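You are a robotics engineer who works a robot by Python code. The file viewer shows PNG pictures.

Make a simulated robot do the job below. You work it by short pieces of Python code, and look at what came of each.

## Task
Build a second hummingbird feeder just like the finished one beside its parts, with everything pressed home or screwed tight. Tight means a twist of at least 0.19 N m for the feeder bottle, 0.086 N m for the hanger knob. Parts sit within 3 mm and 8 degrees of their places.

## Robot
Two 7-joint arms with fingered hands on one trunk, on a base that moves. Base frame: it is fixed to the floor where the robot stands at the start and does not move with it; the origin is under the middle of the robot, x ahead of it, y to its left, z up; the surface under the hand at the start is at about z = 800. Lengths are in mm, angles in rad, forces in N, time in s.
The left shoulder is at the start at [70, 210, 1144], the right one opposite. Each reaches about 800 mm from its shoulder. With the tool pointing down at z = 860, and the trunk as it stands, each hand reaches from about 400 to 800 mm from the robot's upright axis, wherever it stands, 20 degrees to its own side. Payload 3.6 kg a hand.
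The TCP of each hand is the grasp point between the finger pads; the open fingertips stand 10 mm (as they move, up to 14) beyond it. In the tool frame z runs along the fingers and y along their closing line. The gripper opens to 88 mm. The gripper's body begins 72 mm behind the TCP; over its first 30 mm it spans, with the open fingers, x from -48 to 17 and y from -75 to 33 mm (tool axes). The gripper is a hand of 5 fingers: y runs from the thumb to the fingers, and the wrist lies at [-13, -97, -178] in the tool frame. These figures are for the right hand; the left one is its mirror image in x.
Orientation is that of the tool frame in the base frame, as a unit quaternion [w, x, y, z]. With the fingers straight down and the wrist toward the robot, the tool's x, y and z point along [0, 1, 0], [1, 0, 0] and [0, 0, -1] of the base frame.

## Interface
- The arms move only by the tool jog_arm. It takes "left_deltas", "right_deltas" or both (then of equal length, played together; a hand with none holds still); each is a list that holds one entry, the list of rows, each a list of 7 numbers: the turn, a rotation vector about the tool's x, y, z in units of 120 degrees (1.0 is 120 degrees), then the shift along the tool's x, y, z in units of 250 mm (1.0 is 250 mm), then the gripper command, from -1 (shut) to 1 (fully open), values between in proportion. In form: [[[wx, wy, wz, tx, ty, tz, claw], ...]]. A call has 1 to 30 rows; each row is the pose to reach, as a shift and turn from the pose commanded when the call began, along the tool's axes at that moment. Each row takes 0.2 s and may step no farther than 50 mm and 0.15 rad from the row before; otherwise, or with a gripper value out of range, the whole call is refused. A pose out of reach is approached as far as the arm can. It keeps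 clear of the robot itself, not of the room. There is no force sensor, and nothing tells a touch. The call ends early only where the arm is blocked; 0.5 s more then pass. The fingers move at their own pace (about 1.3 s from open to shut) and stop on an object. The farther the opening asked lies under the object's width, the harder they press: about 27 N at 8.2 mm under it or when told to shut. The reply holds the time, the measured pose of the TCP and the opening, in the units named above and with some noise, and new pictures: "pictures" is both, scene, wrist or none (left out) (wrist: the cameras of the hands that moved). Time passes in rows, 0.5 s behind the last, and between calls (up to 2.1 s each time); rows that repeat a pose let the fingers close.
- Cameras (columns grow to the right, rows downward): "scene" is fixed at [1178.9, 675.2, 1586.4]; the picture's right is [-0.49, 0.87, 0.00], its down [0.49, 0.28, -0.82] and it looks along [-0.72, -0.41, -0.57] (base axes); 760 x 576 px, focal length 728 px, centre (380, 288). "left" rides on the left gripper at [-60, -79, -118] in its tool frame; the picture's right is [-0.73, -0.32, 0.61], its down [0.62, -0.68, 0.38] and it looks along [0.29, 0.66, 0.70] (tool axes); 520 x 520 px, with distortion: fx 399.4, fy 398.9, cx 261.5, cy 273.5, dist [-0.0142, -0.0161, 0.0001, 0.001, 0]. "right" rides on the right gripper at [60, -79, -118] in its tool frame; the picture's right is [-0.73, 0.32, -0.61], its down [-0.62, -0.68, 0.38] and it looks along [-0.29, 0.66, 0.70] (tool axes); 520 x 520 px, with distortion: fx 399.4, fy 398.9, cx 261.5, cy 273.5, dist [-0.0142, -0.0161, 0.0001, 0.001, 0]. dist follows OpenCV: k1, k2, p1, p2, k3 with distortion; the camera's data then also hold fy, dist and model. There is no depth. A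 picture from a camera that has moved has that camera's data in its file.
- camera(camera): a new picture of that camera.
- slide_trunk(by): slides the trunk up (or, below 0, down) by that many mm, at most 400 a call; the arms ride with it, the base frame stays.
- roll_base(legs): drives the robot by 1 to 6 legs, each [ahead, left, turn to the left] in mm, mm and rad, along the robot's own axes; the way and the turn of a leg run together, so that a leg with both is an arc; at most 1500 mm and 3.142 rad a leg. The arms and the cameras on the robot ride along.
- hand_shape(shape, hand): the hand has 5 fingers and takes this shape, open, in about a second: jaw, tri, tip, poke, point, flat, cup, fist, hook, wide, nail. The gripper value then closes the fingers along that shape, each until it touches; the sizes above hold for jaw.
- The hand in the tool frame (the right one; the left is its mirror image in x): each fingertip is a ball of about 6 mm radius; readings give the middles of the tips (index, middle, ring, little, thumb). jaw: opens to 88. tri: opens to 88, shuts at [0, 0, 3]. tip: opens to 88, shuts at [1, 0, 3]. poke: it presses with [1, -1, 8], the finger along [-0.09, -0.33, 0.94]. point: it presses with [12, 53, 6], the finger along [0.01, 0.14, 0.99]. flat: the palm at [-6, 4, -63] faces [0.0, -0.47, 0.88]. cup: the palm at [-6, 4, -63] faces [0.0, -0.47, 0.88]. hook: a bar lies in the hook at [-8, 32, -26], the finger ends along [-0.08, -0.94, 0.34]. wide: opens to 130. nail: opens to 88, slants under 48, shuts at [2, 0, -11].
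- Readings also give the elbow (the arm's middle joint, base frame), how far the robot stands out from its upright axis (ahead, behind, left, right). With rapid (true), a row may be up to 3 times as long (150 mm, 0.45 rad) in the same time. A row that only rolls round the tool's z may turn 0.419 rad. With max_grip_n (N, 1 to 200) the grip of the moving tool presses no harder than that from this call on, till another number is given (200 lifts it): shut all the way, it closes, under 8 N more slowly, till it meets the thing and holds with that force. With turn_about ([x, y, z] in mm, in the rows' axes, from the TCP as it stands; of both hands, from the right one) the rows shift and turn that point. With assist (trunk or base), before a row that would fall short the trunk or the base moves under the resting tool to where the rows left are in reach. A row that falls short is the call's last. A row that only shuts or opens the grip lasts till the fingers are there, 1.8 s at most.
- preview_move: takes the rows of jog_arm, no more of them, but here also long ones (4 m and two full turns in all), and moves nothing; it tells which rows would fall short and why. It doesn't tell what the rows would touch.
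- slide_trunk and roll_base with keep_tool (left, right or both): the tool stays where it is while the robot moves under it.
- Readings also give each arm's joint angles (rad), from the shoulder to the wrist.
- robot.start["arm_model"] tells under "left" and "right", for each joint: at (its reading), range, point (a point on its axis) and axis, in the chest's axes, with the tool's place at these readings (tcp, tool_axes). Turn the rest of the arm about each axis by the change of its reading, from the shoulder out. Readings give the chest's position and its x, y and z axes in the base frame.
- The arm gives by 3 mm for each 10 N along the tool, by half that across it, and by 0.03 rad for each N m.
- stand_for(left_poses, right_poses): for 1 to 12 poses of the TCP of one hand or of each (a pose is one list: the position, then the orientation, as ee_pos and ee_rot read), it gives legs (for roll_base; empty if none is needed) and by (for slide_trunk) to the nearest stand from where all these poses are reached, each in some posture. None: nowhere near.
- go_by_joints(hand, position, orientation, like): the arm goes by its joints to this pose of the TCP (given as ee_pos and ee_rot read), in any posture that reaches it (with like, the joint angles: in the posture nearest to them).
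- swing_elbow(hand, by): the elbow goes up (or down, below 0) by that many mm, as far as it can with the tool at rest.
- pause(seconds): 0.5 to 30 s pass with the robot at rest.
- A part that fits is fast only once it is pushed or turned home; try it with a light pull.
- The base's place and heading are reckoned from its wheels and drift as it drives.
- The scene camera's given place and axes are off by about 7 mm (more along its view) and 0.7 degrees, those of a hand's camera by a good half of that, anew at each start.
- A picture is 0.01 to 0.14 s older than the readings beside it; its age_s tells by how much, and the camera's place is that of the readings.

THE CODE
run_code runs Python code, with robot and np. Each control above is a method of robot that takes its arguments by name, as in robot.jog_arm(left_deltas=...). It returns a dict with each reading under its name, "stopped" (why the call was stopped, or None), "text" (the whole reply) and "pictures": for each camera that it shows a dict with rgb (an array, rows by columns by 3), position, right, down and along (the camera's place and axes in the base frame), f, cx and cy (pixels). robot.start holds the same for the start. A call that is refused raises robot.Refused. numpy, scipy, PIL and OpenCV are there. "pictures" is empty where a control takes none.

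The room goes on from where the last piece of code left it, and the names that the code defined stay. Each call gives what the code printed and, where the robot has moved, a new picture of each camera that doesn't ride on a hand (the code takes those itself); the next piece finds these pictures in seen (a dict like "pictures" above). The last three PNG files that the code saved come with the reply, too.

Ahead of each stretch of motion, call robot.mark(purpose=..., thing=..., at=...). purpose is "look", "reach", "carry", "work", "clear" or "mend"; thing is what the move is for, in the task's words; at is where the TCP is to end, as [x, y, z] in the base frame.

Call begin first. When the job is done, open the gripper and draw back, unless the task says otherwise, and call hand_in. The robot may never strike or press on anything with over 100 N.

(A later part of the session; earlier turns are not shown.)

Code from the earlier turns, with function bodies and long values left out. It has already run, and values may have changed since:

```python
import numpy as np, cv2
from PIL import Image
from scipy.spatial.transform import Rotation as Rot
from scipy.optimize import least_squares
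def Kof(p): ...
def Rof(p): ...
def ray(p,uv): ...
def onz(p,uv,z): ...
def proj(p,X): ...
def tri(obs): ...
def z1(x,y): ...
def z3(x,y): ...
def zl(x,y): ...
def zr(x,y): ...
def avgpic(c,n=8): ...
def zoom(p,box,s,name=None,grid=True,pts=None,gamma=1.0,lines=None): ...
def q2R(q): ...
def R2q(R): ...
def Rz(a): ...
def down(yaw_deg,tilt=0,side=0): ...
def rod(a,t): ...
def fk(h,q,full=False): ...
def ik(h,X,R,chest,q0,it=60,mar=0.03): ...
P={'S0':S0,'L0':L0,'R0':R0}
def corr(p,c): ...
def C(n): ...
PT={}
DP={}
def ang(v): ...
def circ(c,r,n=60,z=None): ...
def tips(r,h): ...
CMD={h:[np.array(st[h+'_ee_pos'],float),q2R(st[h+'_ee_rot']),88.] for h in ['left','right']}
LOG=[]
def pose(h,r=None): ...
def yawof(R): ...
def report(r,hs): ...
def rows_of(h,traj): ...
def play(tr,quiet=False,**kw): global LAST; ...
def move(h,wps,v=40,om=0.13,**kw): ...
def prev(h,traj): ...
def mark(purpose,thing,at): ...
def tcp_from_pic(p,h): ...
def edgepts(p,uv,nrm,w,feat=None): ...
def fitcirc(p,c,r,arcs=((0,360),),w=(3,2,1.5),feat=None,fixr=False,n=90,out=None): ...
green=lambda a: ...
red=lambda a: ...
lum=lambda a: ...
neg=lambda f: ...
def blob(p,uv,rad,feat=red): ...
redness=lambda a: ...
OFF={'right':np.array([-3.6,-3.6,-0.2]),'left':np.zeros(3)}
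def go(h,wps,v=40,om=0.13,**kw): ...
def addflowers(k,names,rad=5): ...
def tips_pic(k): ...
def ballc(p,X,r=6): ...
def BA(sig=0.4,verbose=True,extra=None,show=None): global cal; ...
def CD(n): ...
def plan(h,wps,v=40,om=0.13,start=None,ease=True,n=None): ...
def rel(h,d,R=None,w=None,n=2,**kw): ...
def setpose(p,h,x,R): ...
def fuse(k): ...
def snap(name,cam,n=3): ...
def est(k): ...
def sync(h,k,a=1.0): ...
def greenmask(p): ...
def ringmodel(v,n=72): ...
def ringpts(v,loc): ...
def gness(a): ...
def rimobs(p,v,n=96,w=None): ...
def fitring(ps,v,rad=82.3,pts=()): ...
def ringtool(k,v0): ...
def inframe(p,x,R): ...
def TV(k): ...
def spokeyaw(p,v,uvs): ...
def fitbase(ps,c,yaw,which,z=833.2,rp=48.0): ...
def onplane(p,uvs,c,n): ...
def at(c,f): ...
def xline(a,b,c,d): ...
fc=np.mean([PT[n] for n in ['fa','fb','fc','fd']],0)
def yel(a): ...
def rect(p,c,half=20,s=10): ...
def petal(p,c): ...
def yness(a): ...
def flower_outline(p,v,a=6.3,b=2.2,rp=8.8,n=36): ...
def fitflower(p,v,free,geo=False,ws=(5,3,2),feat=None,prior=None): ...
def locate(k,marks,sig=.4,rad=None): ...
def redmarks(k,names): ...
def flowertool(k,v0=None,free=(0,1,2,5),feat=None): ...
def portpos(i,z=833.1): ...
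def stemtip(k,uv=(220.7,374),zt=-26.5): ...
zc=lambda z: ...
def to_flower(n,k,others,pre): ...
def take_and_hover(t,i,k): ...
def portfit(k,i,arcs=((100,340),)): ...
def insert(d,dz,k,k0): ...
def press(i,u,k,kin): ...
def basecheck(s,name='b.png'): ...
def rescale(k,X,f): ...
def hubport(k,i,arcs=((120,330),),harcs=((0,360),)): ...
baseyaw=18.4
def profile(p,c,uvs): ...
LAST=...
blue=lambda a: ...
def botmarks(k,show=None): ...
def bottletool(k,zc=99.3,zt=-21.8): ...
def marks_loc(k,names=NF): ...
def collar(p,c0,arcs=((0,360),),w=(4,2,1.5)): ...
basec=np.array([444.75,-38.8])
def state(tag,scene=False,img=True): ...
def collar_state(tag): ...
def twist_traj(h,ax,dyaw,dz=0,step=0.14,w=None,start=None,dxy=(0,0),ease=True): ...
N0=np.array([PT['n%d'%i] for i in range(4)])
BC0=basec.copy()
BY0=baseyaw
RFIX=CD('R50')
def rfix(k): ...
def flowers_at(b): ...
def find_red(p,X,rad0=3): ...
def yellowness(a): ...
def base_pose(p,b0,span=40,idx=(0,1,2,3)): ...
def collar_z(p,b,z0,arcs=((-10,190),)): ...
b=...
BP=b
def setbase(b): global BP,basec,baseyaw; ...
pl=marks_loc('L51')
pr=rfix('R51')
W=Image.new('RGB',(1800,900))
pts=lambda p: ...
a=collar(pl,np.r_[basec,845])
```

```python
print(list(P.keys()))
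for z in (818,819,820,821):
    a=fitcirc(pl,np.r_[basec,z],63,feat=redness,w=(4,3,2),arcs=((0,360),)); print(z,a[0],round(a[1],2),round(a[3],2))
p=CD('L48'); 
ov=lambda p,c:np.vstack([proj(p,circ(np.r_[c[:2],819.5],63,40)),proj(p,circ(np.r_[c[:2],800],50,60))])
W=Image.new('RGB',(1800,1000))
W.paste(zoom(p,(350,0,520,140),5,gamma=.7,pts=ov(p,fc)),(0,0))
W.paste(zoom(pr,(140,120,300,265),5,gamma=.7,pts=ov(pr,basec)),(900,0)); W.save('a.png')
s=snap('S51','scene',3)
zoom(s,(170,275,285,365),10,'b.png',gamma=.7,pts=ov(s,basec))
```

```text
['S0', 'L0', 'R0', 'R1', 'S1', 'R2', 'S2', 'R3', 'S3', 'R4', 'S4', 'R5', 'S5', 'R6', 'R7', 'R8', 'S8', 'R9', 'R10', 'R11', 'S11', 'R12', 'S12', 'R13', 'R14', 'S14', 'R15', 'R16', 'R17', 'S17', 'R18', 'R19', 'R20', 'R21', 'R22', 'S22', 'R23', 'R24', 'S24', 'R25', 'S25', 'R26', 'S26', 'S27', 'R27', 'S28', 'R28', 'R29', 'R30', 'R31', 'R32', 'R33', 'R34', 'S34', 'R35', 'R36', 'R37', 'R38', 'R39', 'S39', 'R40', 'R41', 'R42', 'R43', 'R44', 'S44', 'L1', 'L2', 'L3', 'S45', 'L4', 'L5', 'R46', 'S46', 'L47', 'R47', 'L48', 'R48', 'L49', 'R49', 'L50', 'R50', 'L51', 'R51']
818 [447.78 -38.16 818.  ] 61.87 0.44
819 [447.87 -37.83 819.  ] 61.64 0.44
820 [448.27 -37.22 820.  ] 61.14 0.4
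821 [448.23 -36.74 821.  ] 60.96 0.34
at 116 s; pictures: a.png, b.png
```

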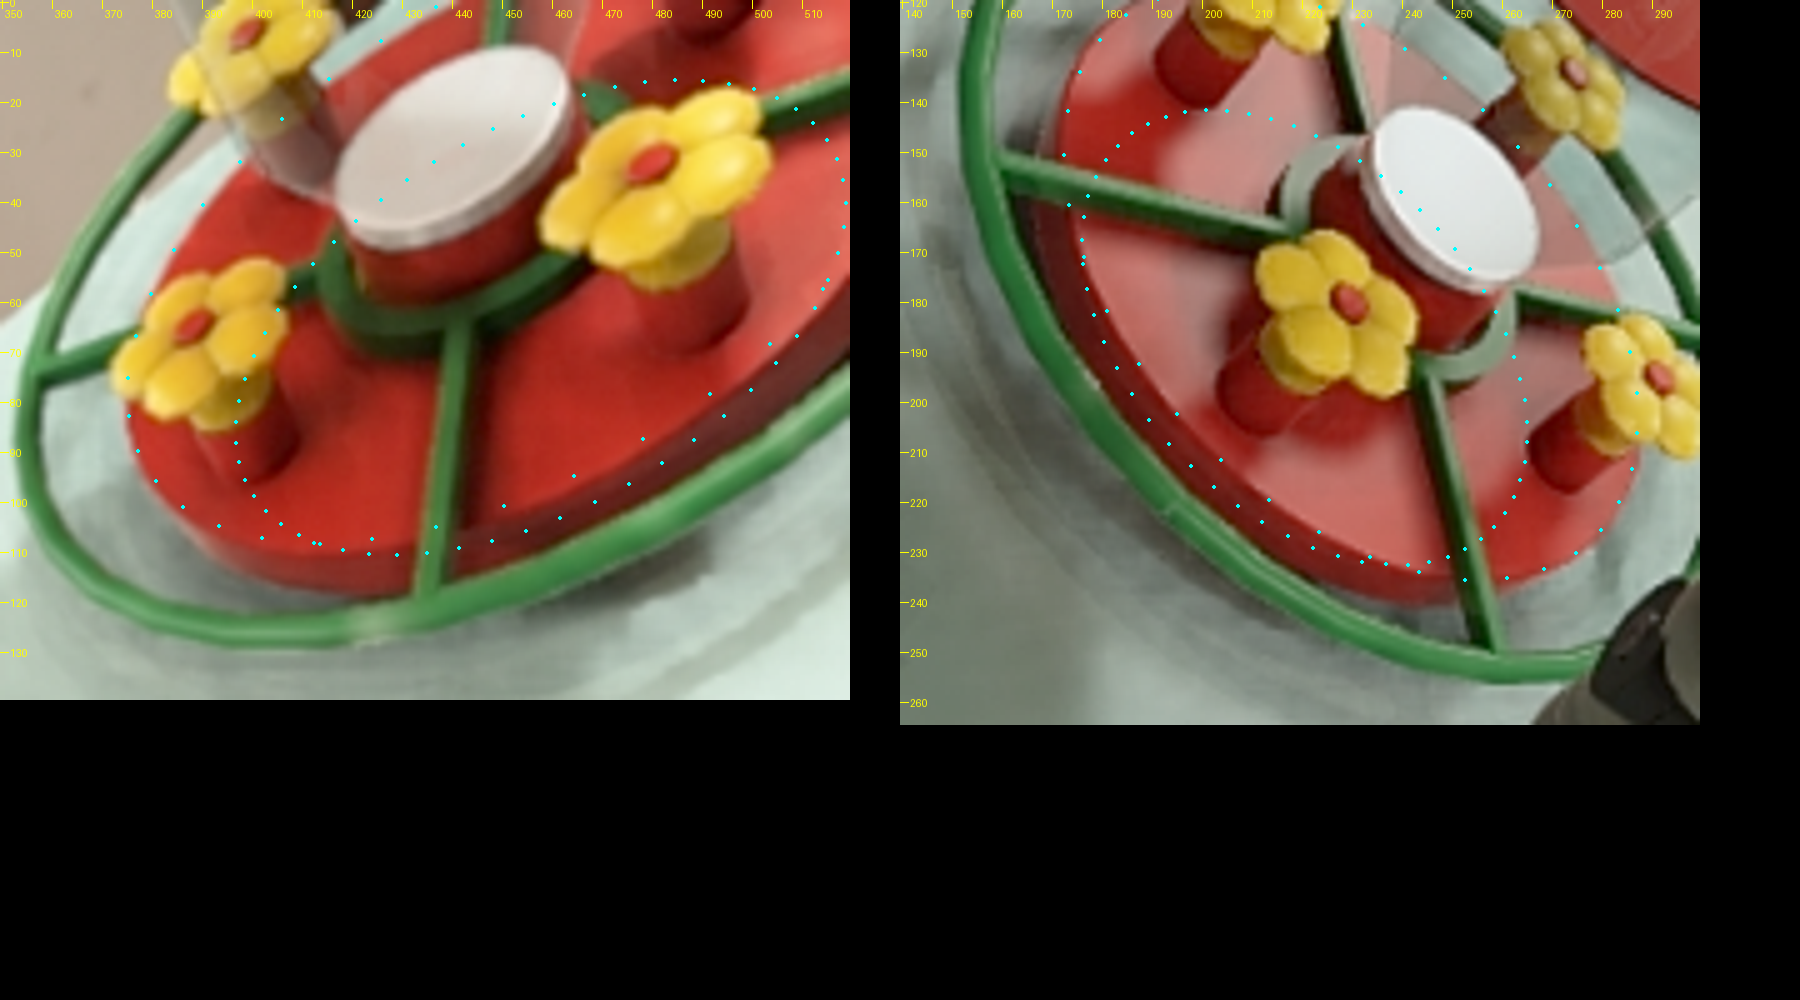

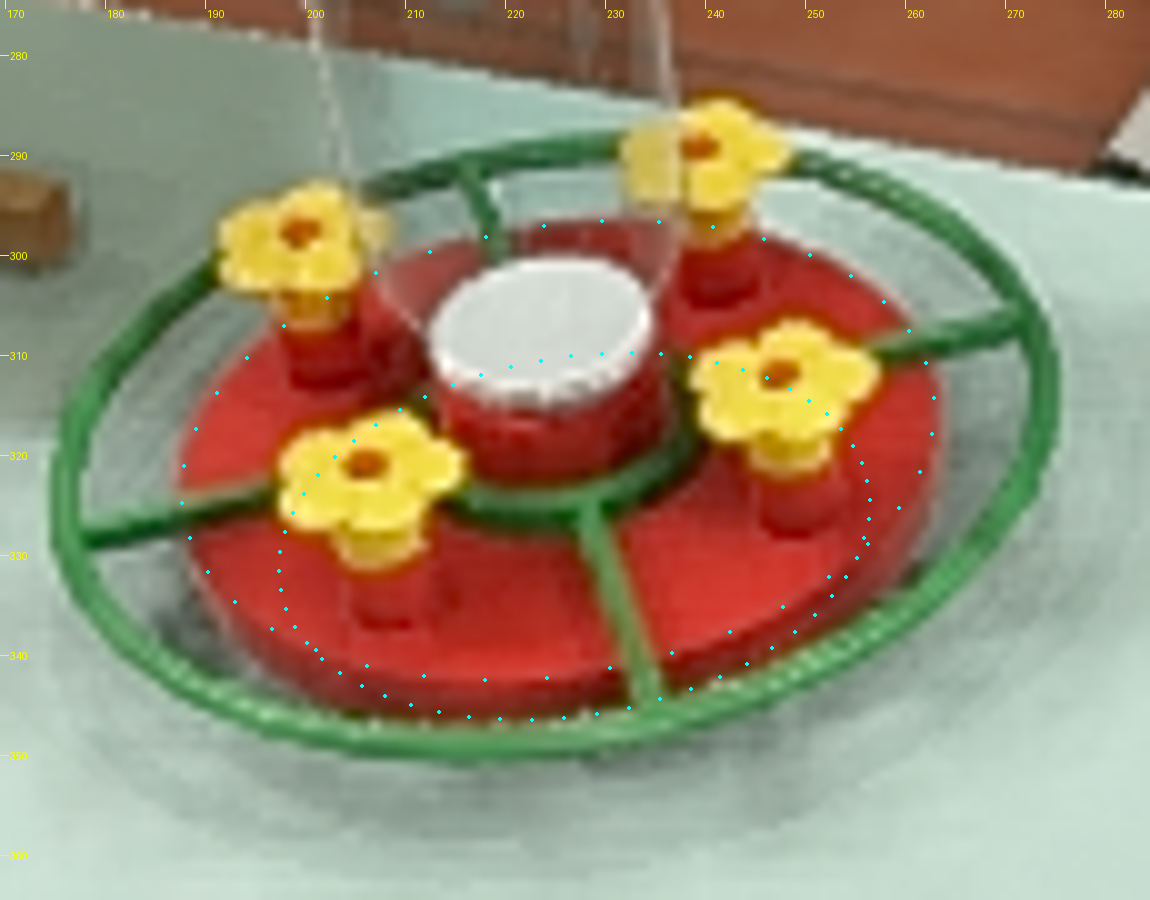

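```python
TIPP=np.array([12,53,6.])
az=np.radians(baseyaw-90-31.5); spot=np.r_[basec+48*np.array([np.cos(az),np.sin(az)]),819.]
Rh=down(56,-9); xh=spot-Rh@TIPP
print(spot,xh,Rh@np.array([0.01,.14,.99]),'wrist',xh+Rh@[-13,-97,-178],'cam',xh+Rh@[60,-79,-118])
print('rail end',onz(pr,np.array([[120,232],[208,298]]),815))
out=np.array([np.cos(np.radians(236)),np.sin(np.radians(236)),0])
trR=plan('right',[(xh+out*22+[0,0,70],down(62,-6),88),(xh+out*4+[0,0,16],Rh,88)],v=[40,22])
print(len(trR)); prev('right',trR)
LOFF=np.array([-0.5,-0.8,0.2]); AX=(0,0.8)
def lpose(yaw,z,c=None,ax=None):
    R=down(yaw); a=AX if ax is None else ax; return np.r_[(basec if c is None else c)[:2],z]-R@np.array([a[0],a[1],0])-LOFF,R
for y in (45,55,60):
    st=(CMD['left'][0],CMD['left'][1],70); t=twist_traj('left',AX,y+140,2.7,step=.33,start=st); print(y); prev('left',t)
for y in (-10,-15,-20):
    t=twist_traj('left',AX,y,0,step=.1); print(y); prev('left',t)
```

```text
[424.96 -80.68 819.  ] [ 405.11 -131.57  816.64] [ 0.16  0.25 -0.96] wrist [ 346.75 -241.35  977.27] cam [ 301.42 -178.01  920.82]
rail end [[ 428.04 -170.18  815.  ]
 [ 504.98 -154.48  815.  ]]
10
every row is in reach
right fingertips at the last pose, as now bent (base frame): [[417.0, -97.0, 836.0], [429.0, -106.0, 836.0], [411.0, -158.0, 878.0], [417.0, -165.0, 883.0], [378.0, -170.0, 824.0]]
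45
left hand would fall short: row 11 (row 11: joint 5, 6 at its end (1 is at the shoulder); short by 2.0 mm and 2.583 rad; another posture of the arm reaches the last pose; with assist the robot looks for a place from which the rows are in reach)
left fingertips at the last pose, as now bent (base frame): [[472.0, -22.0, 939.0], [462.0, -12.0, 939.0], [428.0, -26.0, 997.0], [421.0, -19.0, 1001.0], [424.0, -60.0, 940.0]]
55
left hand would fall short: row 11, 12 (row 11: joint 5, 6 at its end (1 is at the shoulder); short by 1.0 mm and 2.583 rad; another posture of the arm reaches the last pose; with assist the robot looks for a place from which the rows are in reach)
left fingertips at the last pose, as now bent (base frame): [[469.0, -17.0, 939.0], [458.0, -9.0, 939.0], [427.0, -29.0, 997.0], [418.0, -24.0, 1001.0], [428.0, -63.0, 940.0]]
60
left hand would fall short: row 11, 12 (row 11: joint 5, 6 at its end (1 is at the shoulder); short by 2.0 mm and 2.496 rad; another posture of the arm reaches the last pose; with assist the robot looks for a place from which the rows are in reach)
left fingertips at the last pose, as now bent (base frame): [[467.0, -15.0, 939.0], [455.0, -8.0, 939.0], [426.0, -31.0, 997.0], [417.0, -27.0, 1001.0], [431.0, -65.0, 940.0]]
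-10
every row is in reach
left fingertips at the last pose, as now bent (base frame): [[418.0, -46.0, 937.0], [425.0, -58.0, 937.0], [461.0, -53.0, 995.0], [467.0, -61.0, 999.0], [474.0, -21.0, 938.0]]
-15
every row is in reach
left fingertips at the last pose, as now bent (base frame): [[417.0, -43.0, 937.0], [423.0, -56.0, 937.0], [460.0, -54.0, 995.0], [465.0, -63.0, 999.0], [475.0, -24.0, 938.0]]
-20
every row is in reach
left fingertips at the last pose, as now bent (base frame): [[417.0, -41.0, 937.0], [422.0, -54.0, 937.0], [458.0, -55.0, 995.0], [463.0, -64.0, 999.0], [477.0, -26.0, 938.0]]
at 116 s; pictures: scene
```

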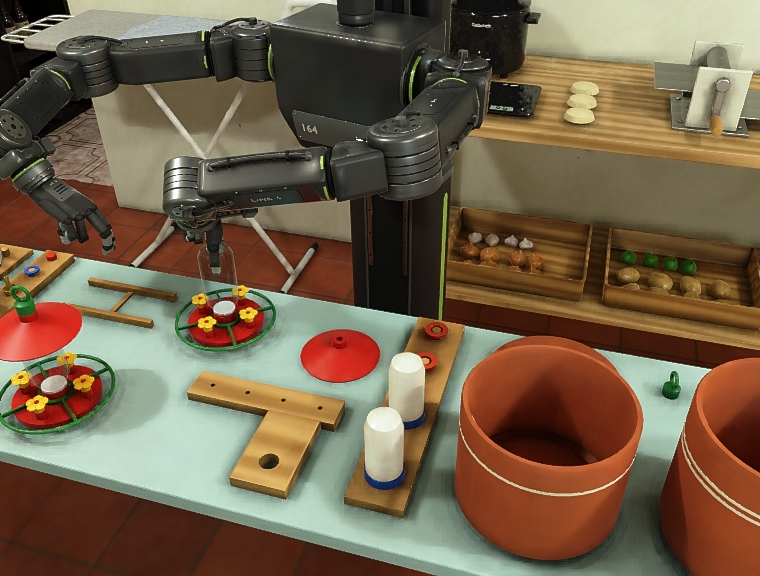

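```python
def rows_of(h,traj):
    x0,R0,_=CMD[h]; out=[]; pv=np.zeros(3)
    for x,R,w in traj:
        v=Rot.from_matrix(R0.T@R).as_rotvec(); n=np.linalg.norm(v)
        if n>1e-6:
            v2=v-2*np.pi*v/n
            if np.linalg.norm(v2-pv)<np.linalg.norm(v-pv): v=v2
        pv=v; out.append(list(map(float,np.r_[v/np.radians(120),R0.T@(x-x0)/250,np.clip(w/44-1,-1,1)])))
    return out
for y in (45,55,65):
    st=(CMD['left'][0],CMD['left'][1],70); t=twist_traj('left',AX,y+140,2.7,step=.33,start=st); print(y); prev('left',t)
W=Image.new('RGB',(1800,900))
W.paste(zoom(pr,(80,210,150,280),12,gamma=.8),(0,0)); W.paste(zoom(s,(130,270,200,340),12,gamma=.8),(900,0)); W.save('a.png')
```

```text
45
every row is in reach
left fingertips at the last pose, as now bent (base frame): [[472.0, -22.0, 939.0], [462.0, -12.0, 939.0], [428.0, -26.0, 997.0], [421.0, -19.0, 1001.0], [424.0, -60.0, 940.0]]
55
every row is in reach
left fingertips at the last pose, as now bent (base frame): [[469.0, -17.0, 939.0], [458.0, -9.0, 939.0], [427.0, -29.0, 997.0], [418.0, -24.0, 1001.0], [428.0, -63.0, 940.0]]
65
every row is in reach
left fingertips at the last pose, as now bent (base frame): [[465.0, -14.0, 939.0], [453.0, -8.0, 939.0], [426.0, -33.0, 997.0], [416.0, -29.0, 1001.0], [433.0, -66.0, 940.0]]
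at 116 s; pictures: scene, a.png
```

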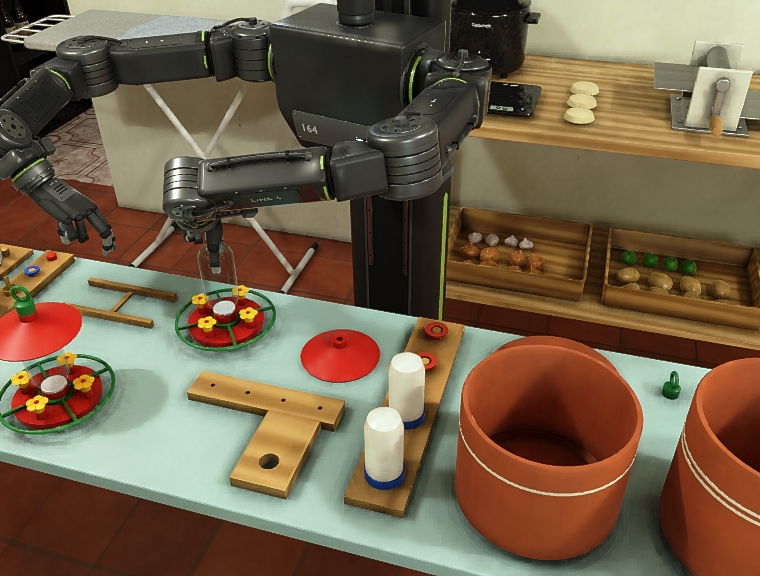

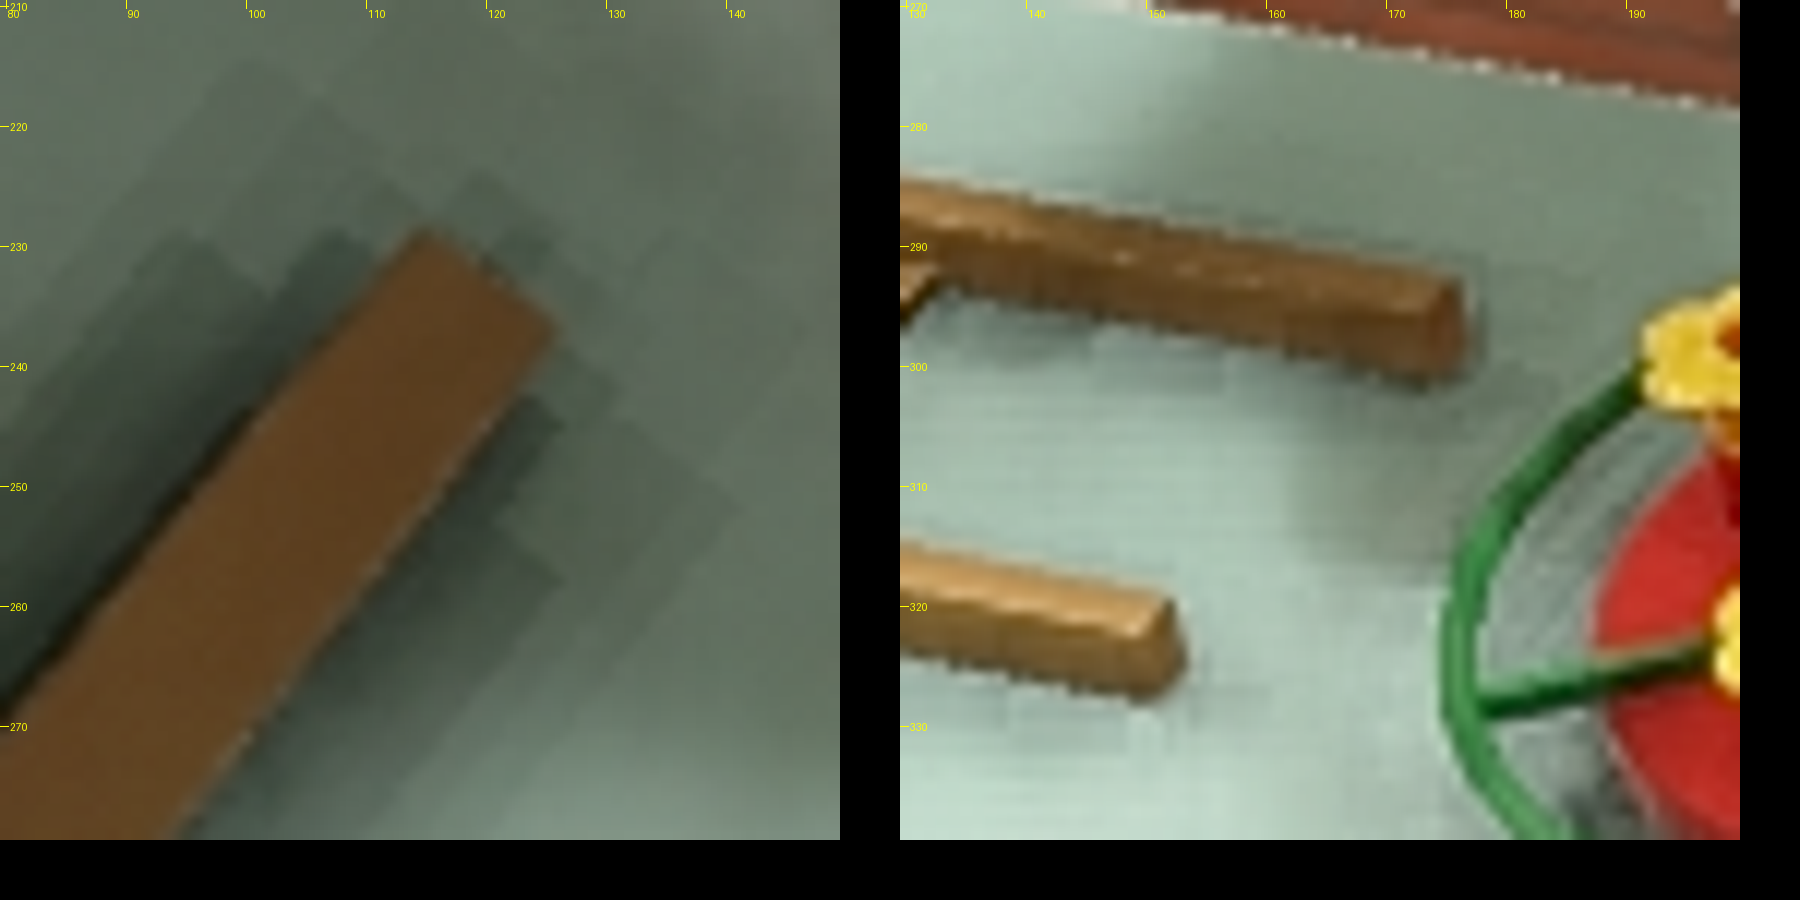

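```python
mark('reach','feeder base',xh)
r=robot.hand_shape(shape='point',hand='right'); LAST=r; LOG.append(r)
x,R=pose('right',r); print(r['right_grip_width'],r['right_shape'],np.round((np.array(r['right_fingertips'])-x)@R,1))
CMD['right'][2]=88
s=snap('S52','scene',3); zoom(s,(0,130,150,280),6,'a.png',gamma=.6)
snap('R52','right',2); snap('L52','left',2)
W=Image.new('RGB',(1560,780)); W.paste(Image.fromarray(np.clip(P['R52']['rgb'],0,255).astype('uint8')).resize((780,780)),(0,0)); W.paste(Image.fromarray(np.clip(P['L52']['rgb'],0,255).astype('uint8')).resize((780,780)),(780,0)); W.save('b.png')
```

```text
0.0 point [[439.9 388.5 949.1]
 [470.1 328.4 990.9]
 [482.6 328.6 994. ]
 [493.9 329.6 998.4]
 [439.3 358.3 969.3]]
at 117 s; pictures: scene, a.png, b.png
```

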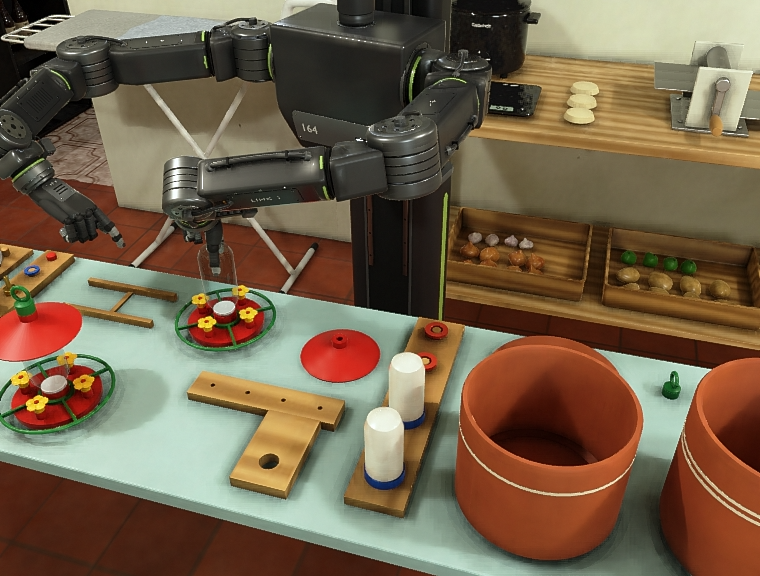

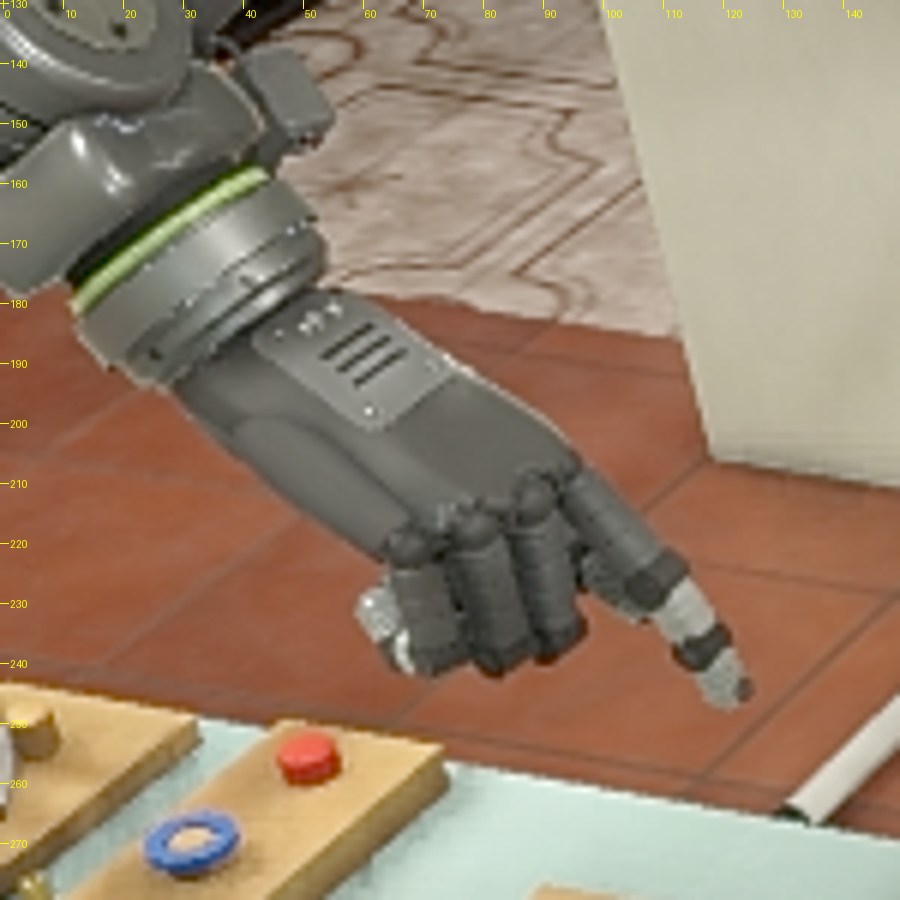

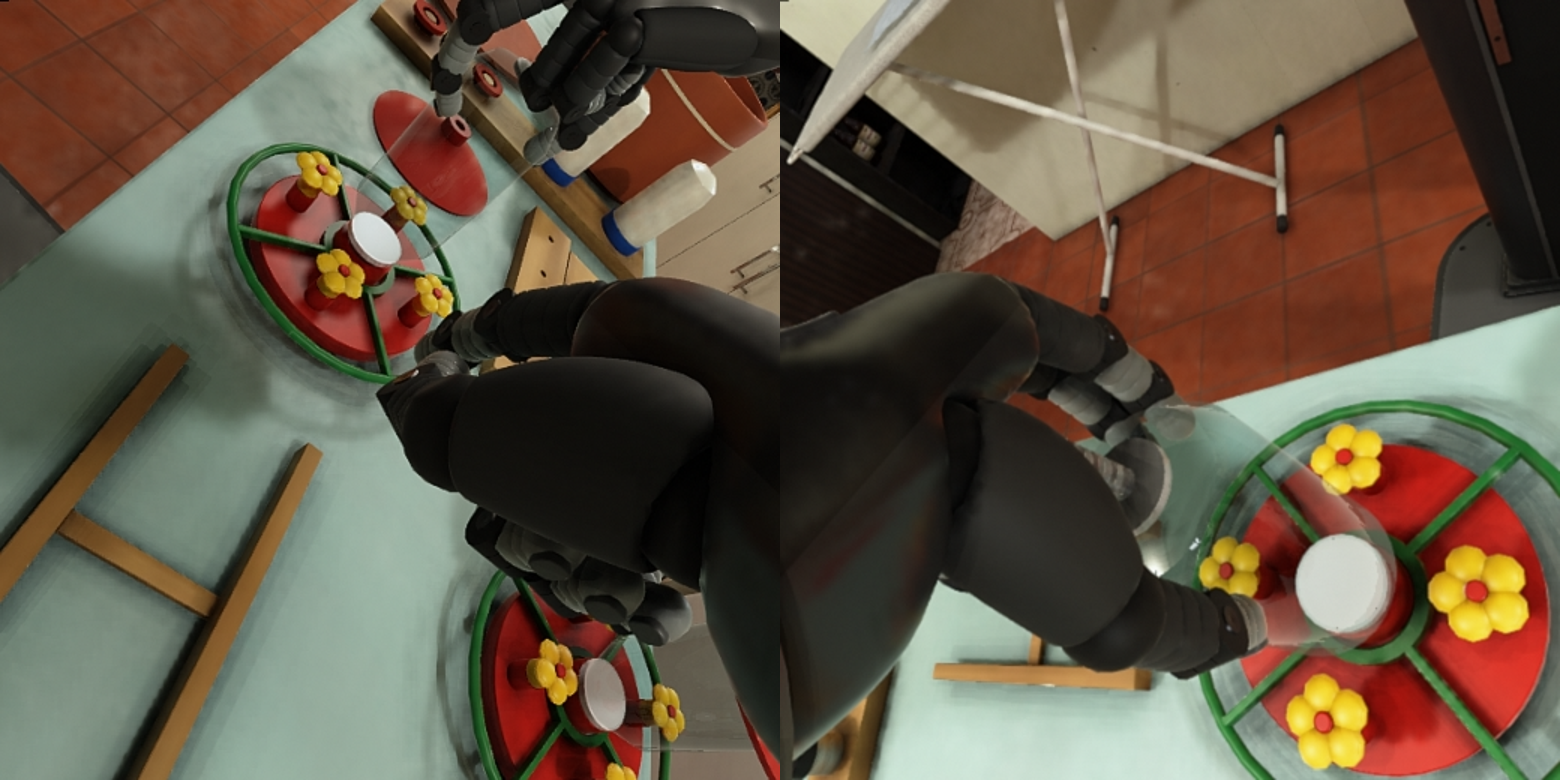

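```python
print(r['right_fingertips'])
TIPC=np.array(r['right_fingertips'][0],float)
Rh=down(56,-8); ballc=spot+[0,0,6]; xh=ballc-Rh@TIPC
trR=plan('right',[(xh+out*22+[0,0,70]-OFF['right'],down(62,-6),88),(xh+out*4+[0,0,17]-OFF['right'],Rh,88)],v=[32,16])
x0,R0,_=CMD['left']
st=(x0+[0,0,2.6],R0,70)
xe,Re=lpose(50,942.9)
a=np.array([*AX,0]); d=(xe+Re@a)-(st[0]+R0@a)
trL=[(x0+[0,0,1.8],R0,70),st]+twist_traj('left',AX,190,d[2],step=.33,start=st,dxy=d[:2])
print(len(trR),len(trL),d,xh)
prev('right',trR)
rr=robot.preview_move(left_deltas=[rows_of('left',trL)]); print(rr['text'])
```

```text
[[11.2, 57.3, -1.6], [-8.6, -7.0, -43.4], [-20.9, -8.9, -46.5], [-32.3, -9.8, -50.8], [16.8, 27.7, -21.9]]
11 14 [0.49 0.16 0.49] [ 402.64 -133.8   815.44]
every row is in reach
right fingertips at the last pose, as now bent (base frame): [[422.0, -85.0, 842.0], [400.0, -153.0, 874.0], [410.0, -162.0, 878.0], [418.0, -169.0, 882.0], [401.0, -108.0, 858.0]]
every row is in reach
left fingertips at the last pose, as now bent (base frame): [[471.0, -19.0, 940.0], [460.0, -10.0, 940.0], [428.0, -27.0, 998.0], [420.0, -22.0, 1002.0], [427.0, -61.0, 941.0]]
at 117 s; pictures: scene
```

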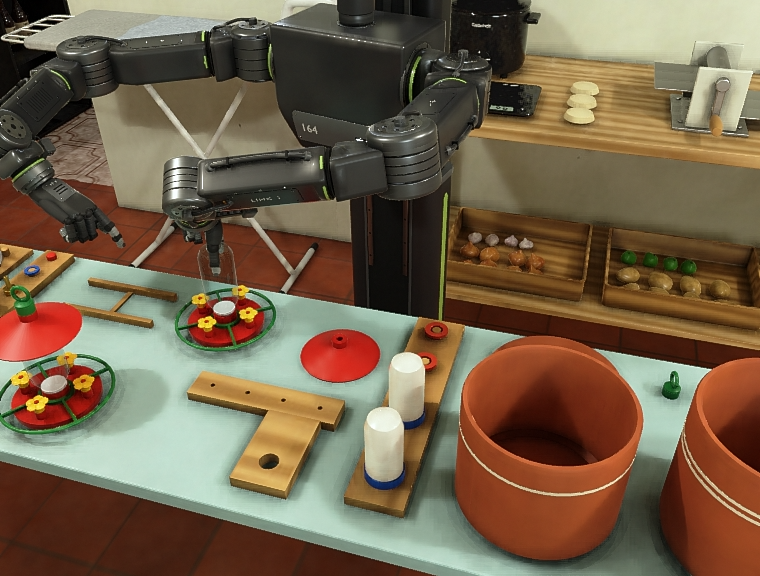

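```python
trR=plan('right',[(xh+out*24+[0,0,72]-OFF['right'],down(64,-5),88),(xh+out*6+[0,0,30]-OFF['right'],Rh,88)],v=[26,14])
print(len(trR),len(trL))
mark('reach','feeder base',xh+out*6+[0,0,30])
try: play({'left':trL,'right':trR})
except robot.Refused as e: print('refused',e)
print(LAST['right_fingertips'],LAST['chest position'])
snap('R53','right',3); snap('L53','left',3)
def both(kr,kl,name='b.png',sz=900):
    W=Image.new('RGB',(2*sz,sz)); W.paste(Image.fromarray(np.clip(P[kr]['rgb'],0,255).astype('uint8')).resize((sz,sz),Image.BICUBIC),(0,0)); W.paste(Image.fromarray(np.clip(P[kl]['rgb'],0,255).astype('uint8')).resize((sz,sz),Image.BICUBIC),(sz,0)); W.save(name)
both('R53','L53')
```

```text
12 14
left t=122.2 pos [445.7 -39.2 943. ] yaw 49.8 dpos [-1.  -1.5  0.3] drot(mrad) [-2.  1. -4.] w 70.1 q [2.14, -0.17, -2.15, 1.72, 1.73, -1.42, 2.55] stopped None
right t=122.2 pos [ 400.  -140.2  844.1] yaw 56.2 dpos [-1.97 -1.48 -1.52] drot(mrad) [3. 2. 3.] w 80.5 q [1.35, 1.2, -1.83, 2.28, 0.97, -0.51, 0.32] stopped None
[[10.9, 52.8, 0.5], [-8.4, -5.9, -48.5], [-20.7, -8.2, -52.2], [-31.1, -7.5, -56.1], [15.0, 25.3, -23.1]] [3.2, -1.8, 1138.3]
at 122 s; pictures: scene, b.png
```

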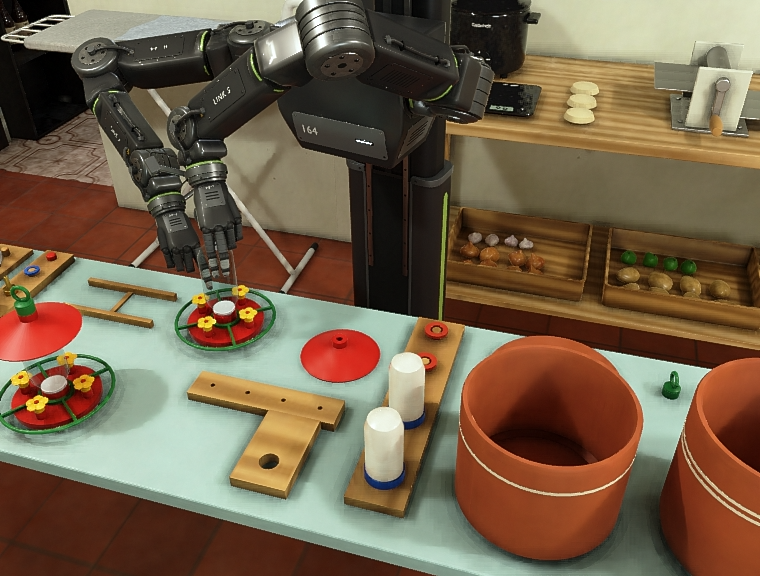

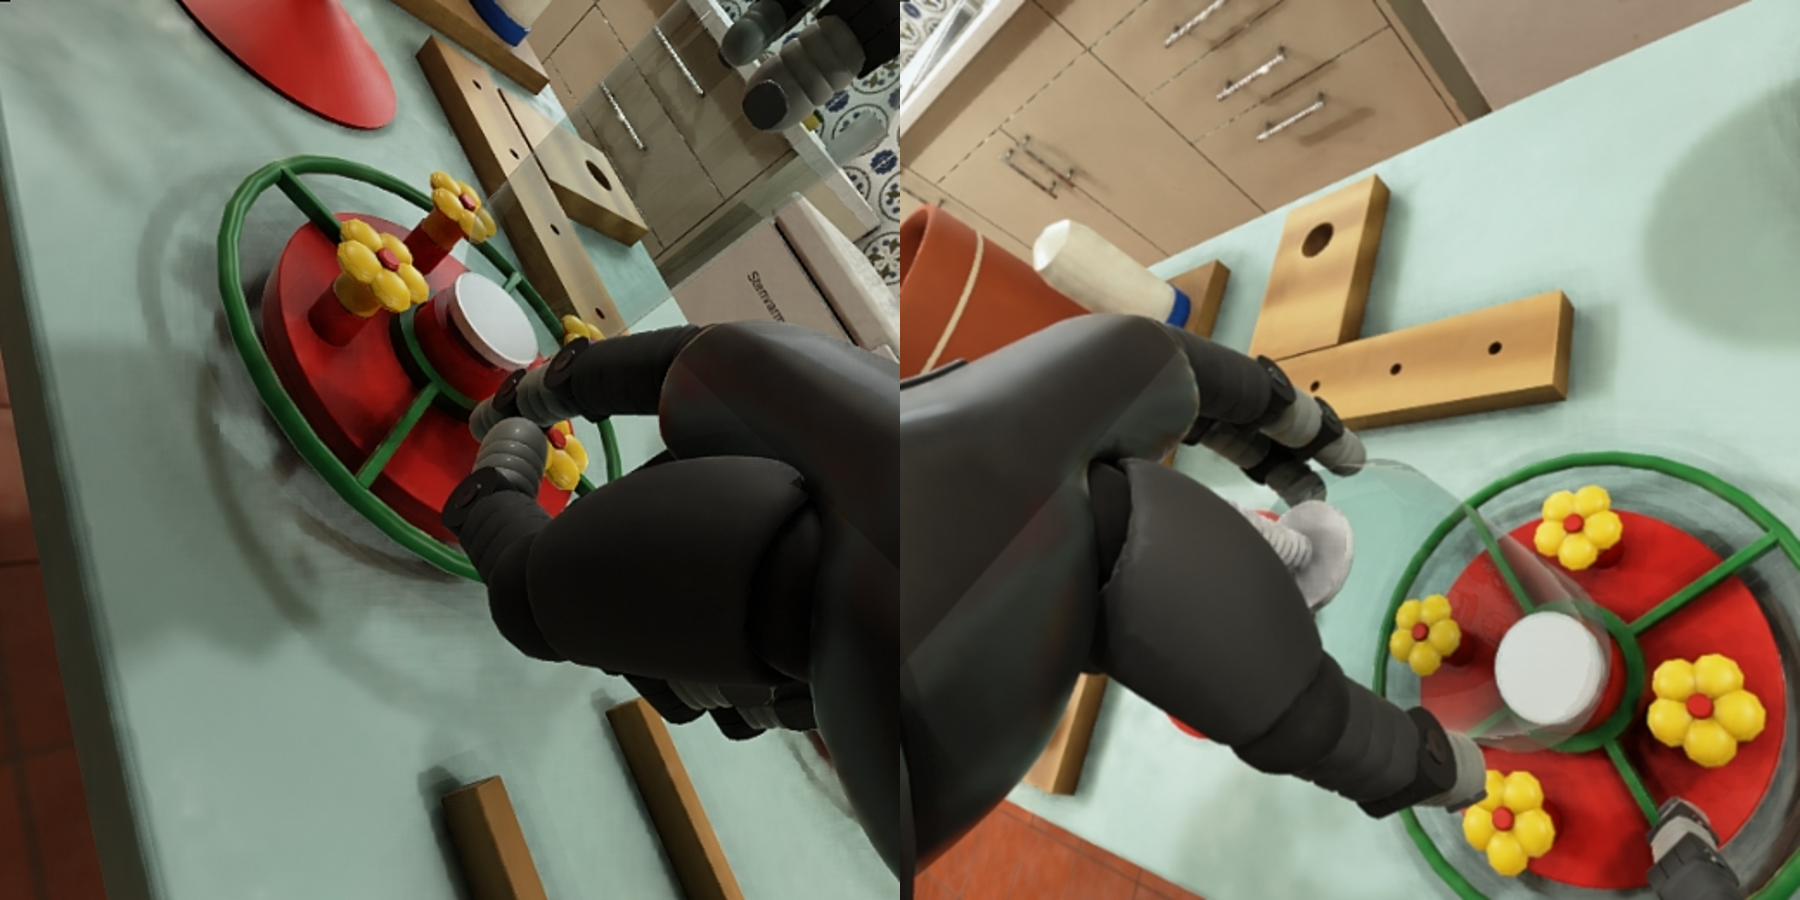

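```python
print(base_pose(C('L53'),BP,6), base_pose(C('R53'),BP,6,idx=(1,2,3)))
pl=marks_loc('L53'); pr=marks_loc('R53',['n1','n2','n3'])
TIPC=np.array([11.2,52.8,0.3])
x,R=est('R53'); tip=x+R@TIPC; print('R tcp',x,x-CMD['right'][0],'tip',tip,'spot',spot)
xl,Rl=est('L53'); print('L tcp',xl,xl-CMD['left'][0]); 
a,b,_=bottletool('L53',zc=xl[2]+1.4-845,zt=xl[2]+1.4-845-121.1)
al=collar(pl,np.r_[basec,845]); ar=collar(pr,np.r_[basec,845],((-60,120),),w=(3,2,1.5)); print(tri([(pl,al[2]),(pr,ar[2])]), collar_z(pr,BP,845,((-60,120),)))
ov=lambda p:np.vstack([proj(p,circ(spot,6,16)),proj(p,[tip]),proj(p,circ(np.r_[basec,819],62.5,40)),proj(p,circ(np.r_[basec,800],53,40))])
W=Image.new('RGB',(1900,1050)); W.paste(zoom(pr,(130,110,340,320),5,gamma=.7,pts=ov(pr)),(0,0)); W.paste(zoom(pl,(380,380,520,520),6,gamma=.7,pts=ov(pl)),(1060,0)); W.save('a.png')
```

```text
(array([446.42, -38.34,   3.6 ]), [0, 1, 2, 3], np.float64(0.8063739595655193)) (array([447.59, -37.5 ,   4.03]), [1, 2, 3], np.float64(1.7920740363771444))
L53 ['n0', 'n1', 'n2', 'n3'] [ 1.39  2.11  5.96 -0.2  -0.43 -0.25] 1.26
R53 ['n1', 'n2', 'n3'] [-1.53  0.33 -0.75  0.14  0.2  -0.67] 1.46
R tcp [ 399.8  -140.85  844.28] [-2.17 -2.14 -1.35] tip [419.62 -91.17 851.52] spot [424.96 -80.68 819.  ]
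L tcp [445.57 -38.99 943.41] [-1.13 -1.28  0.71]
L53 collar (y,x,up) [  1.97   0.35 -99.81] 18.12 top [ 2.61  0.56 21.29] 0.05
(array([446.76, -38.04, 844.81]), [array([ 0.2, -0. ]), array([-0.1, -0.2])]) (np.float64(844.7266189577433), array([-0.29, -0.32]))
at 122 s; pictures: a.png
```

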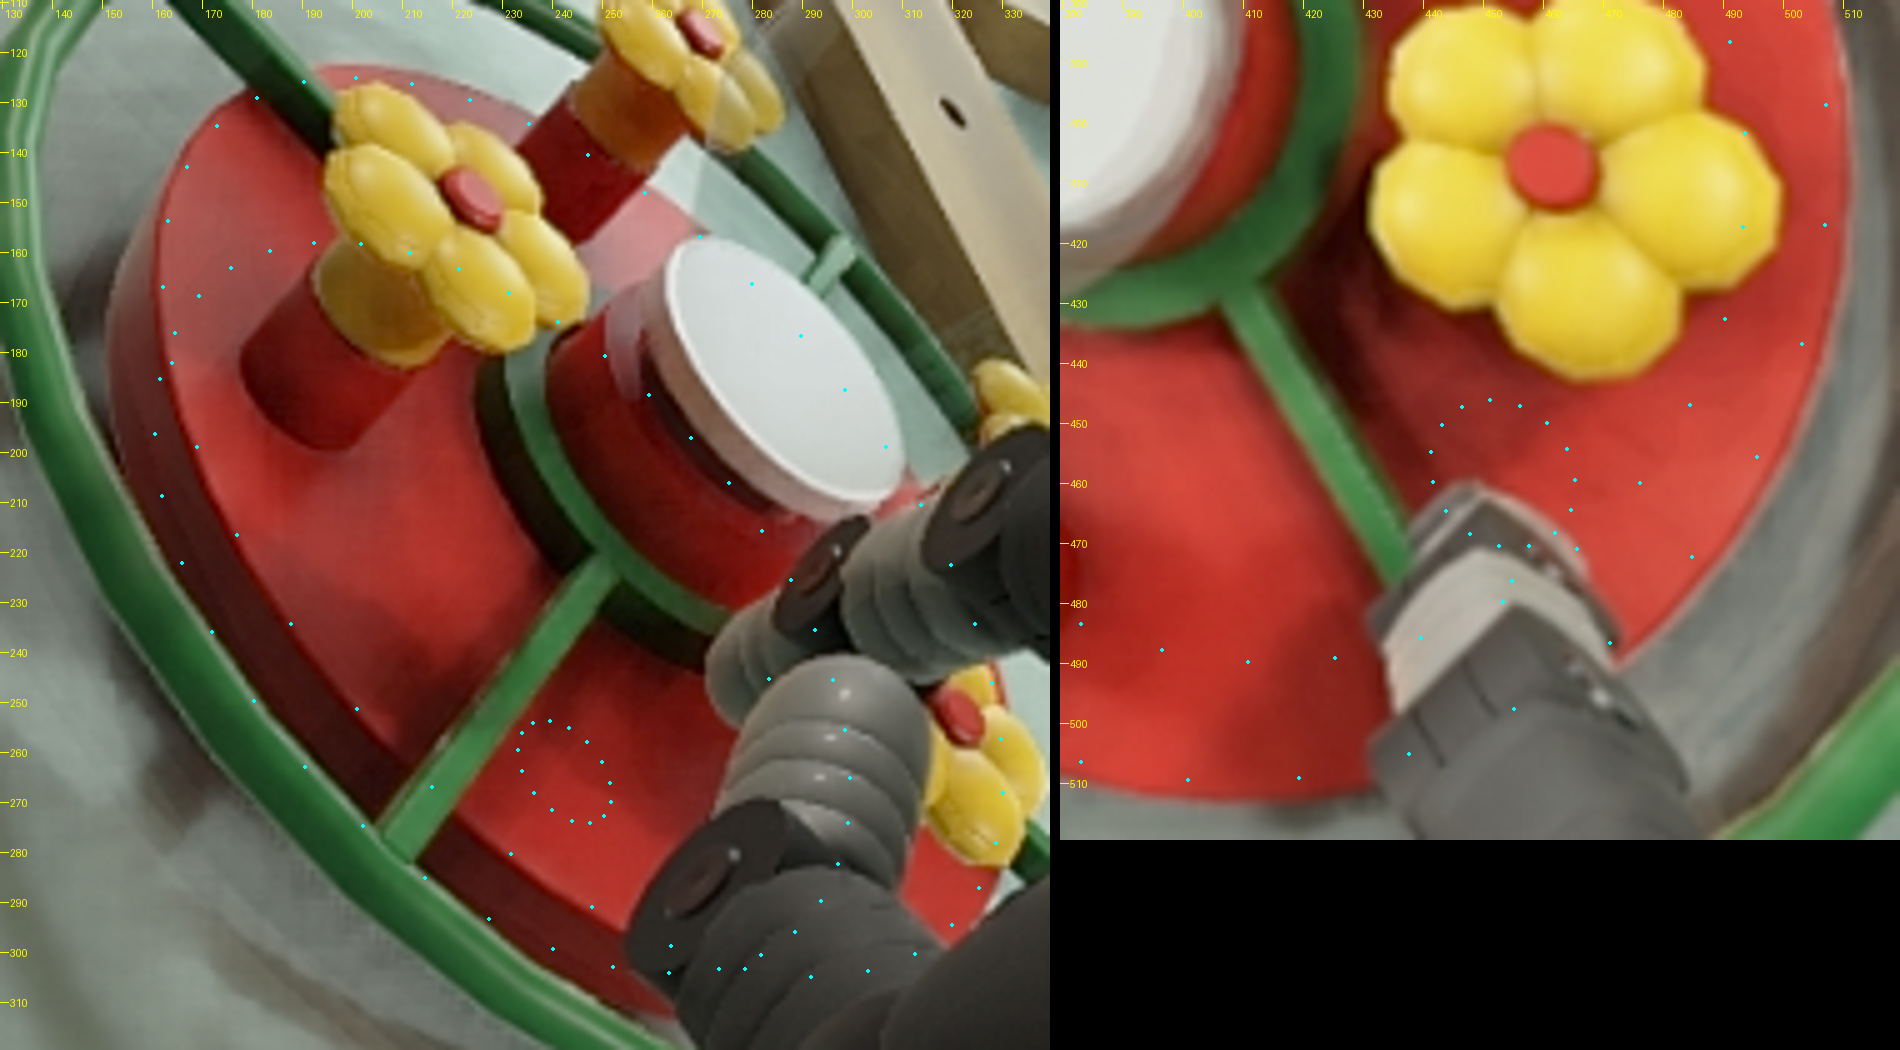

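```python
setbase([446.7,-38.0,4.0])
az=np.radians(baseyaw-90-31.5); spot=np.r_[basec+50*np.array([np.cos(az),np.sin(az)]),819.7]
d=spot+[0,0,6]-tip; print(spot,d)
x0,R0,_=CMD['right']
trR=[(x0+d*t,R0,88) for t in (.25,.58,.85,1.0)]+[(x0+d+[0,0,-z],R0,88) for z in (2.5,4.8,4.8)]
xl0,Rl0,_=CMD['left']; xl1=xl0+[0.6,1.3,0]
trL=[(xl0+(xl1-xl0)*t,Rl0,70) for t in (.5,1,1)]+[(xl1,Rl0,30)]*4
mark('work','feeder base',x0+d+OFF['right'])
play({'left':trL,'right':trR},max_grip_n=15)
print(LAST['right_fingertips'])
snap('R54','right',3); snap('L54','left',3); both('R54','L54')
pl=marks_loc('L54'); pr=marks_loc('R54',['n1','n2'])
x,R=est('R54'); print('R tcp',x,x-CMD['right'][0],'tip',x+R@np.array(LAST['right_fingertips'][0]))
xl,Rl=est('L54'); print('L tcp',xl,xl-CMD['left'][0]); a,b,_=bottletool('L54',zc=xl[2]+1.4-845,zt=xl[2]+1.4-845-121.1)
```

```text
[423.61 -82.35 819.7 ] [  3.99   8.82 -25.82]
left t=125.0 pos [446.  -36.1 942.1] yaw 49.8 dpos [-1.3  0.3 -0.6] drot(mrad) [-3.  3. -4.] w 47.1 q [2.15, -0.17, -2.17, 1.72, 1.74, -1.4, 2.55] stopped None
right t=125.0 pos [ 404.3 -130.4  815. ] yaw 56.0 dpos [-1.67 -0.5   0.  ] drot(mrad) [11. -1.  2.] w 0.0 q [1.25, 1.14, -1.81, 2.21, 0.84, -0.47, 0.39] stopped None
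[[11.2, 54.2, 0.0], [-8.4, -5.9, -48.5], [-20.7, -8.2, -52.2], [-31.1, -7.5, -56.1], [15.0, 25.3, -23.1]]
L54 ['n0', 'n1', 'n2', 'n3'] [ 5.62  2.08 11.61 -0.08  0.32 -1.12] 1.67
R54 ['n1'] [-1.79  1.09  0.67 -0.71 -0.97 -0.32] 0.2
R tcp [ 403.06 -130.22  814.95] [-2.9  -0.33 -0.05] tip [423.56 -79.47 823.1 ]
L tcp [444.87 -36.53 942.65] [-2.42 -0.13 -0.05]
L54 collar (y,x,up) [  0.72  -1.78 -99.05] 18.11 top [ 0.71 -1.41 22.05] 0.07
at 125 s; pictures: scene, b.png
```

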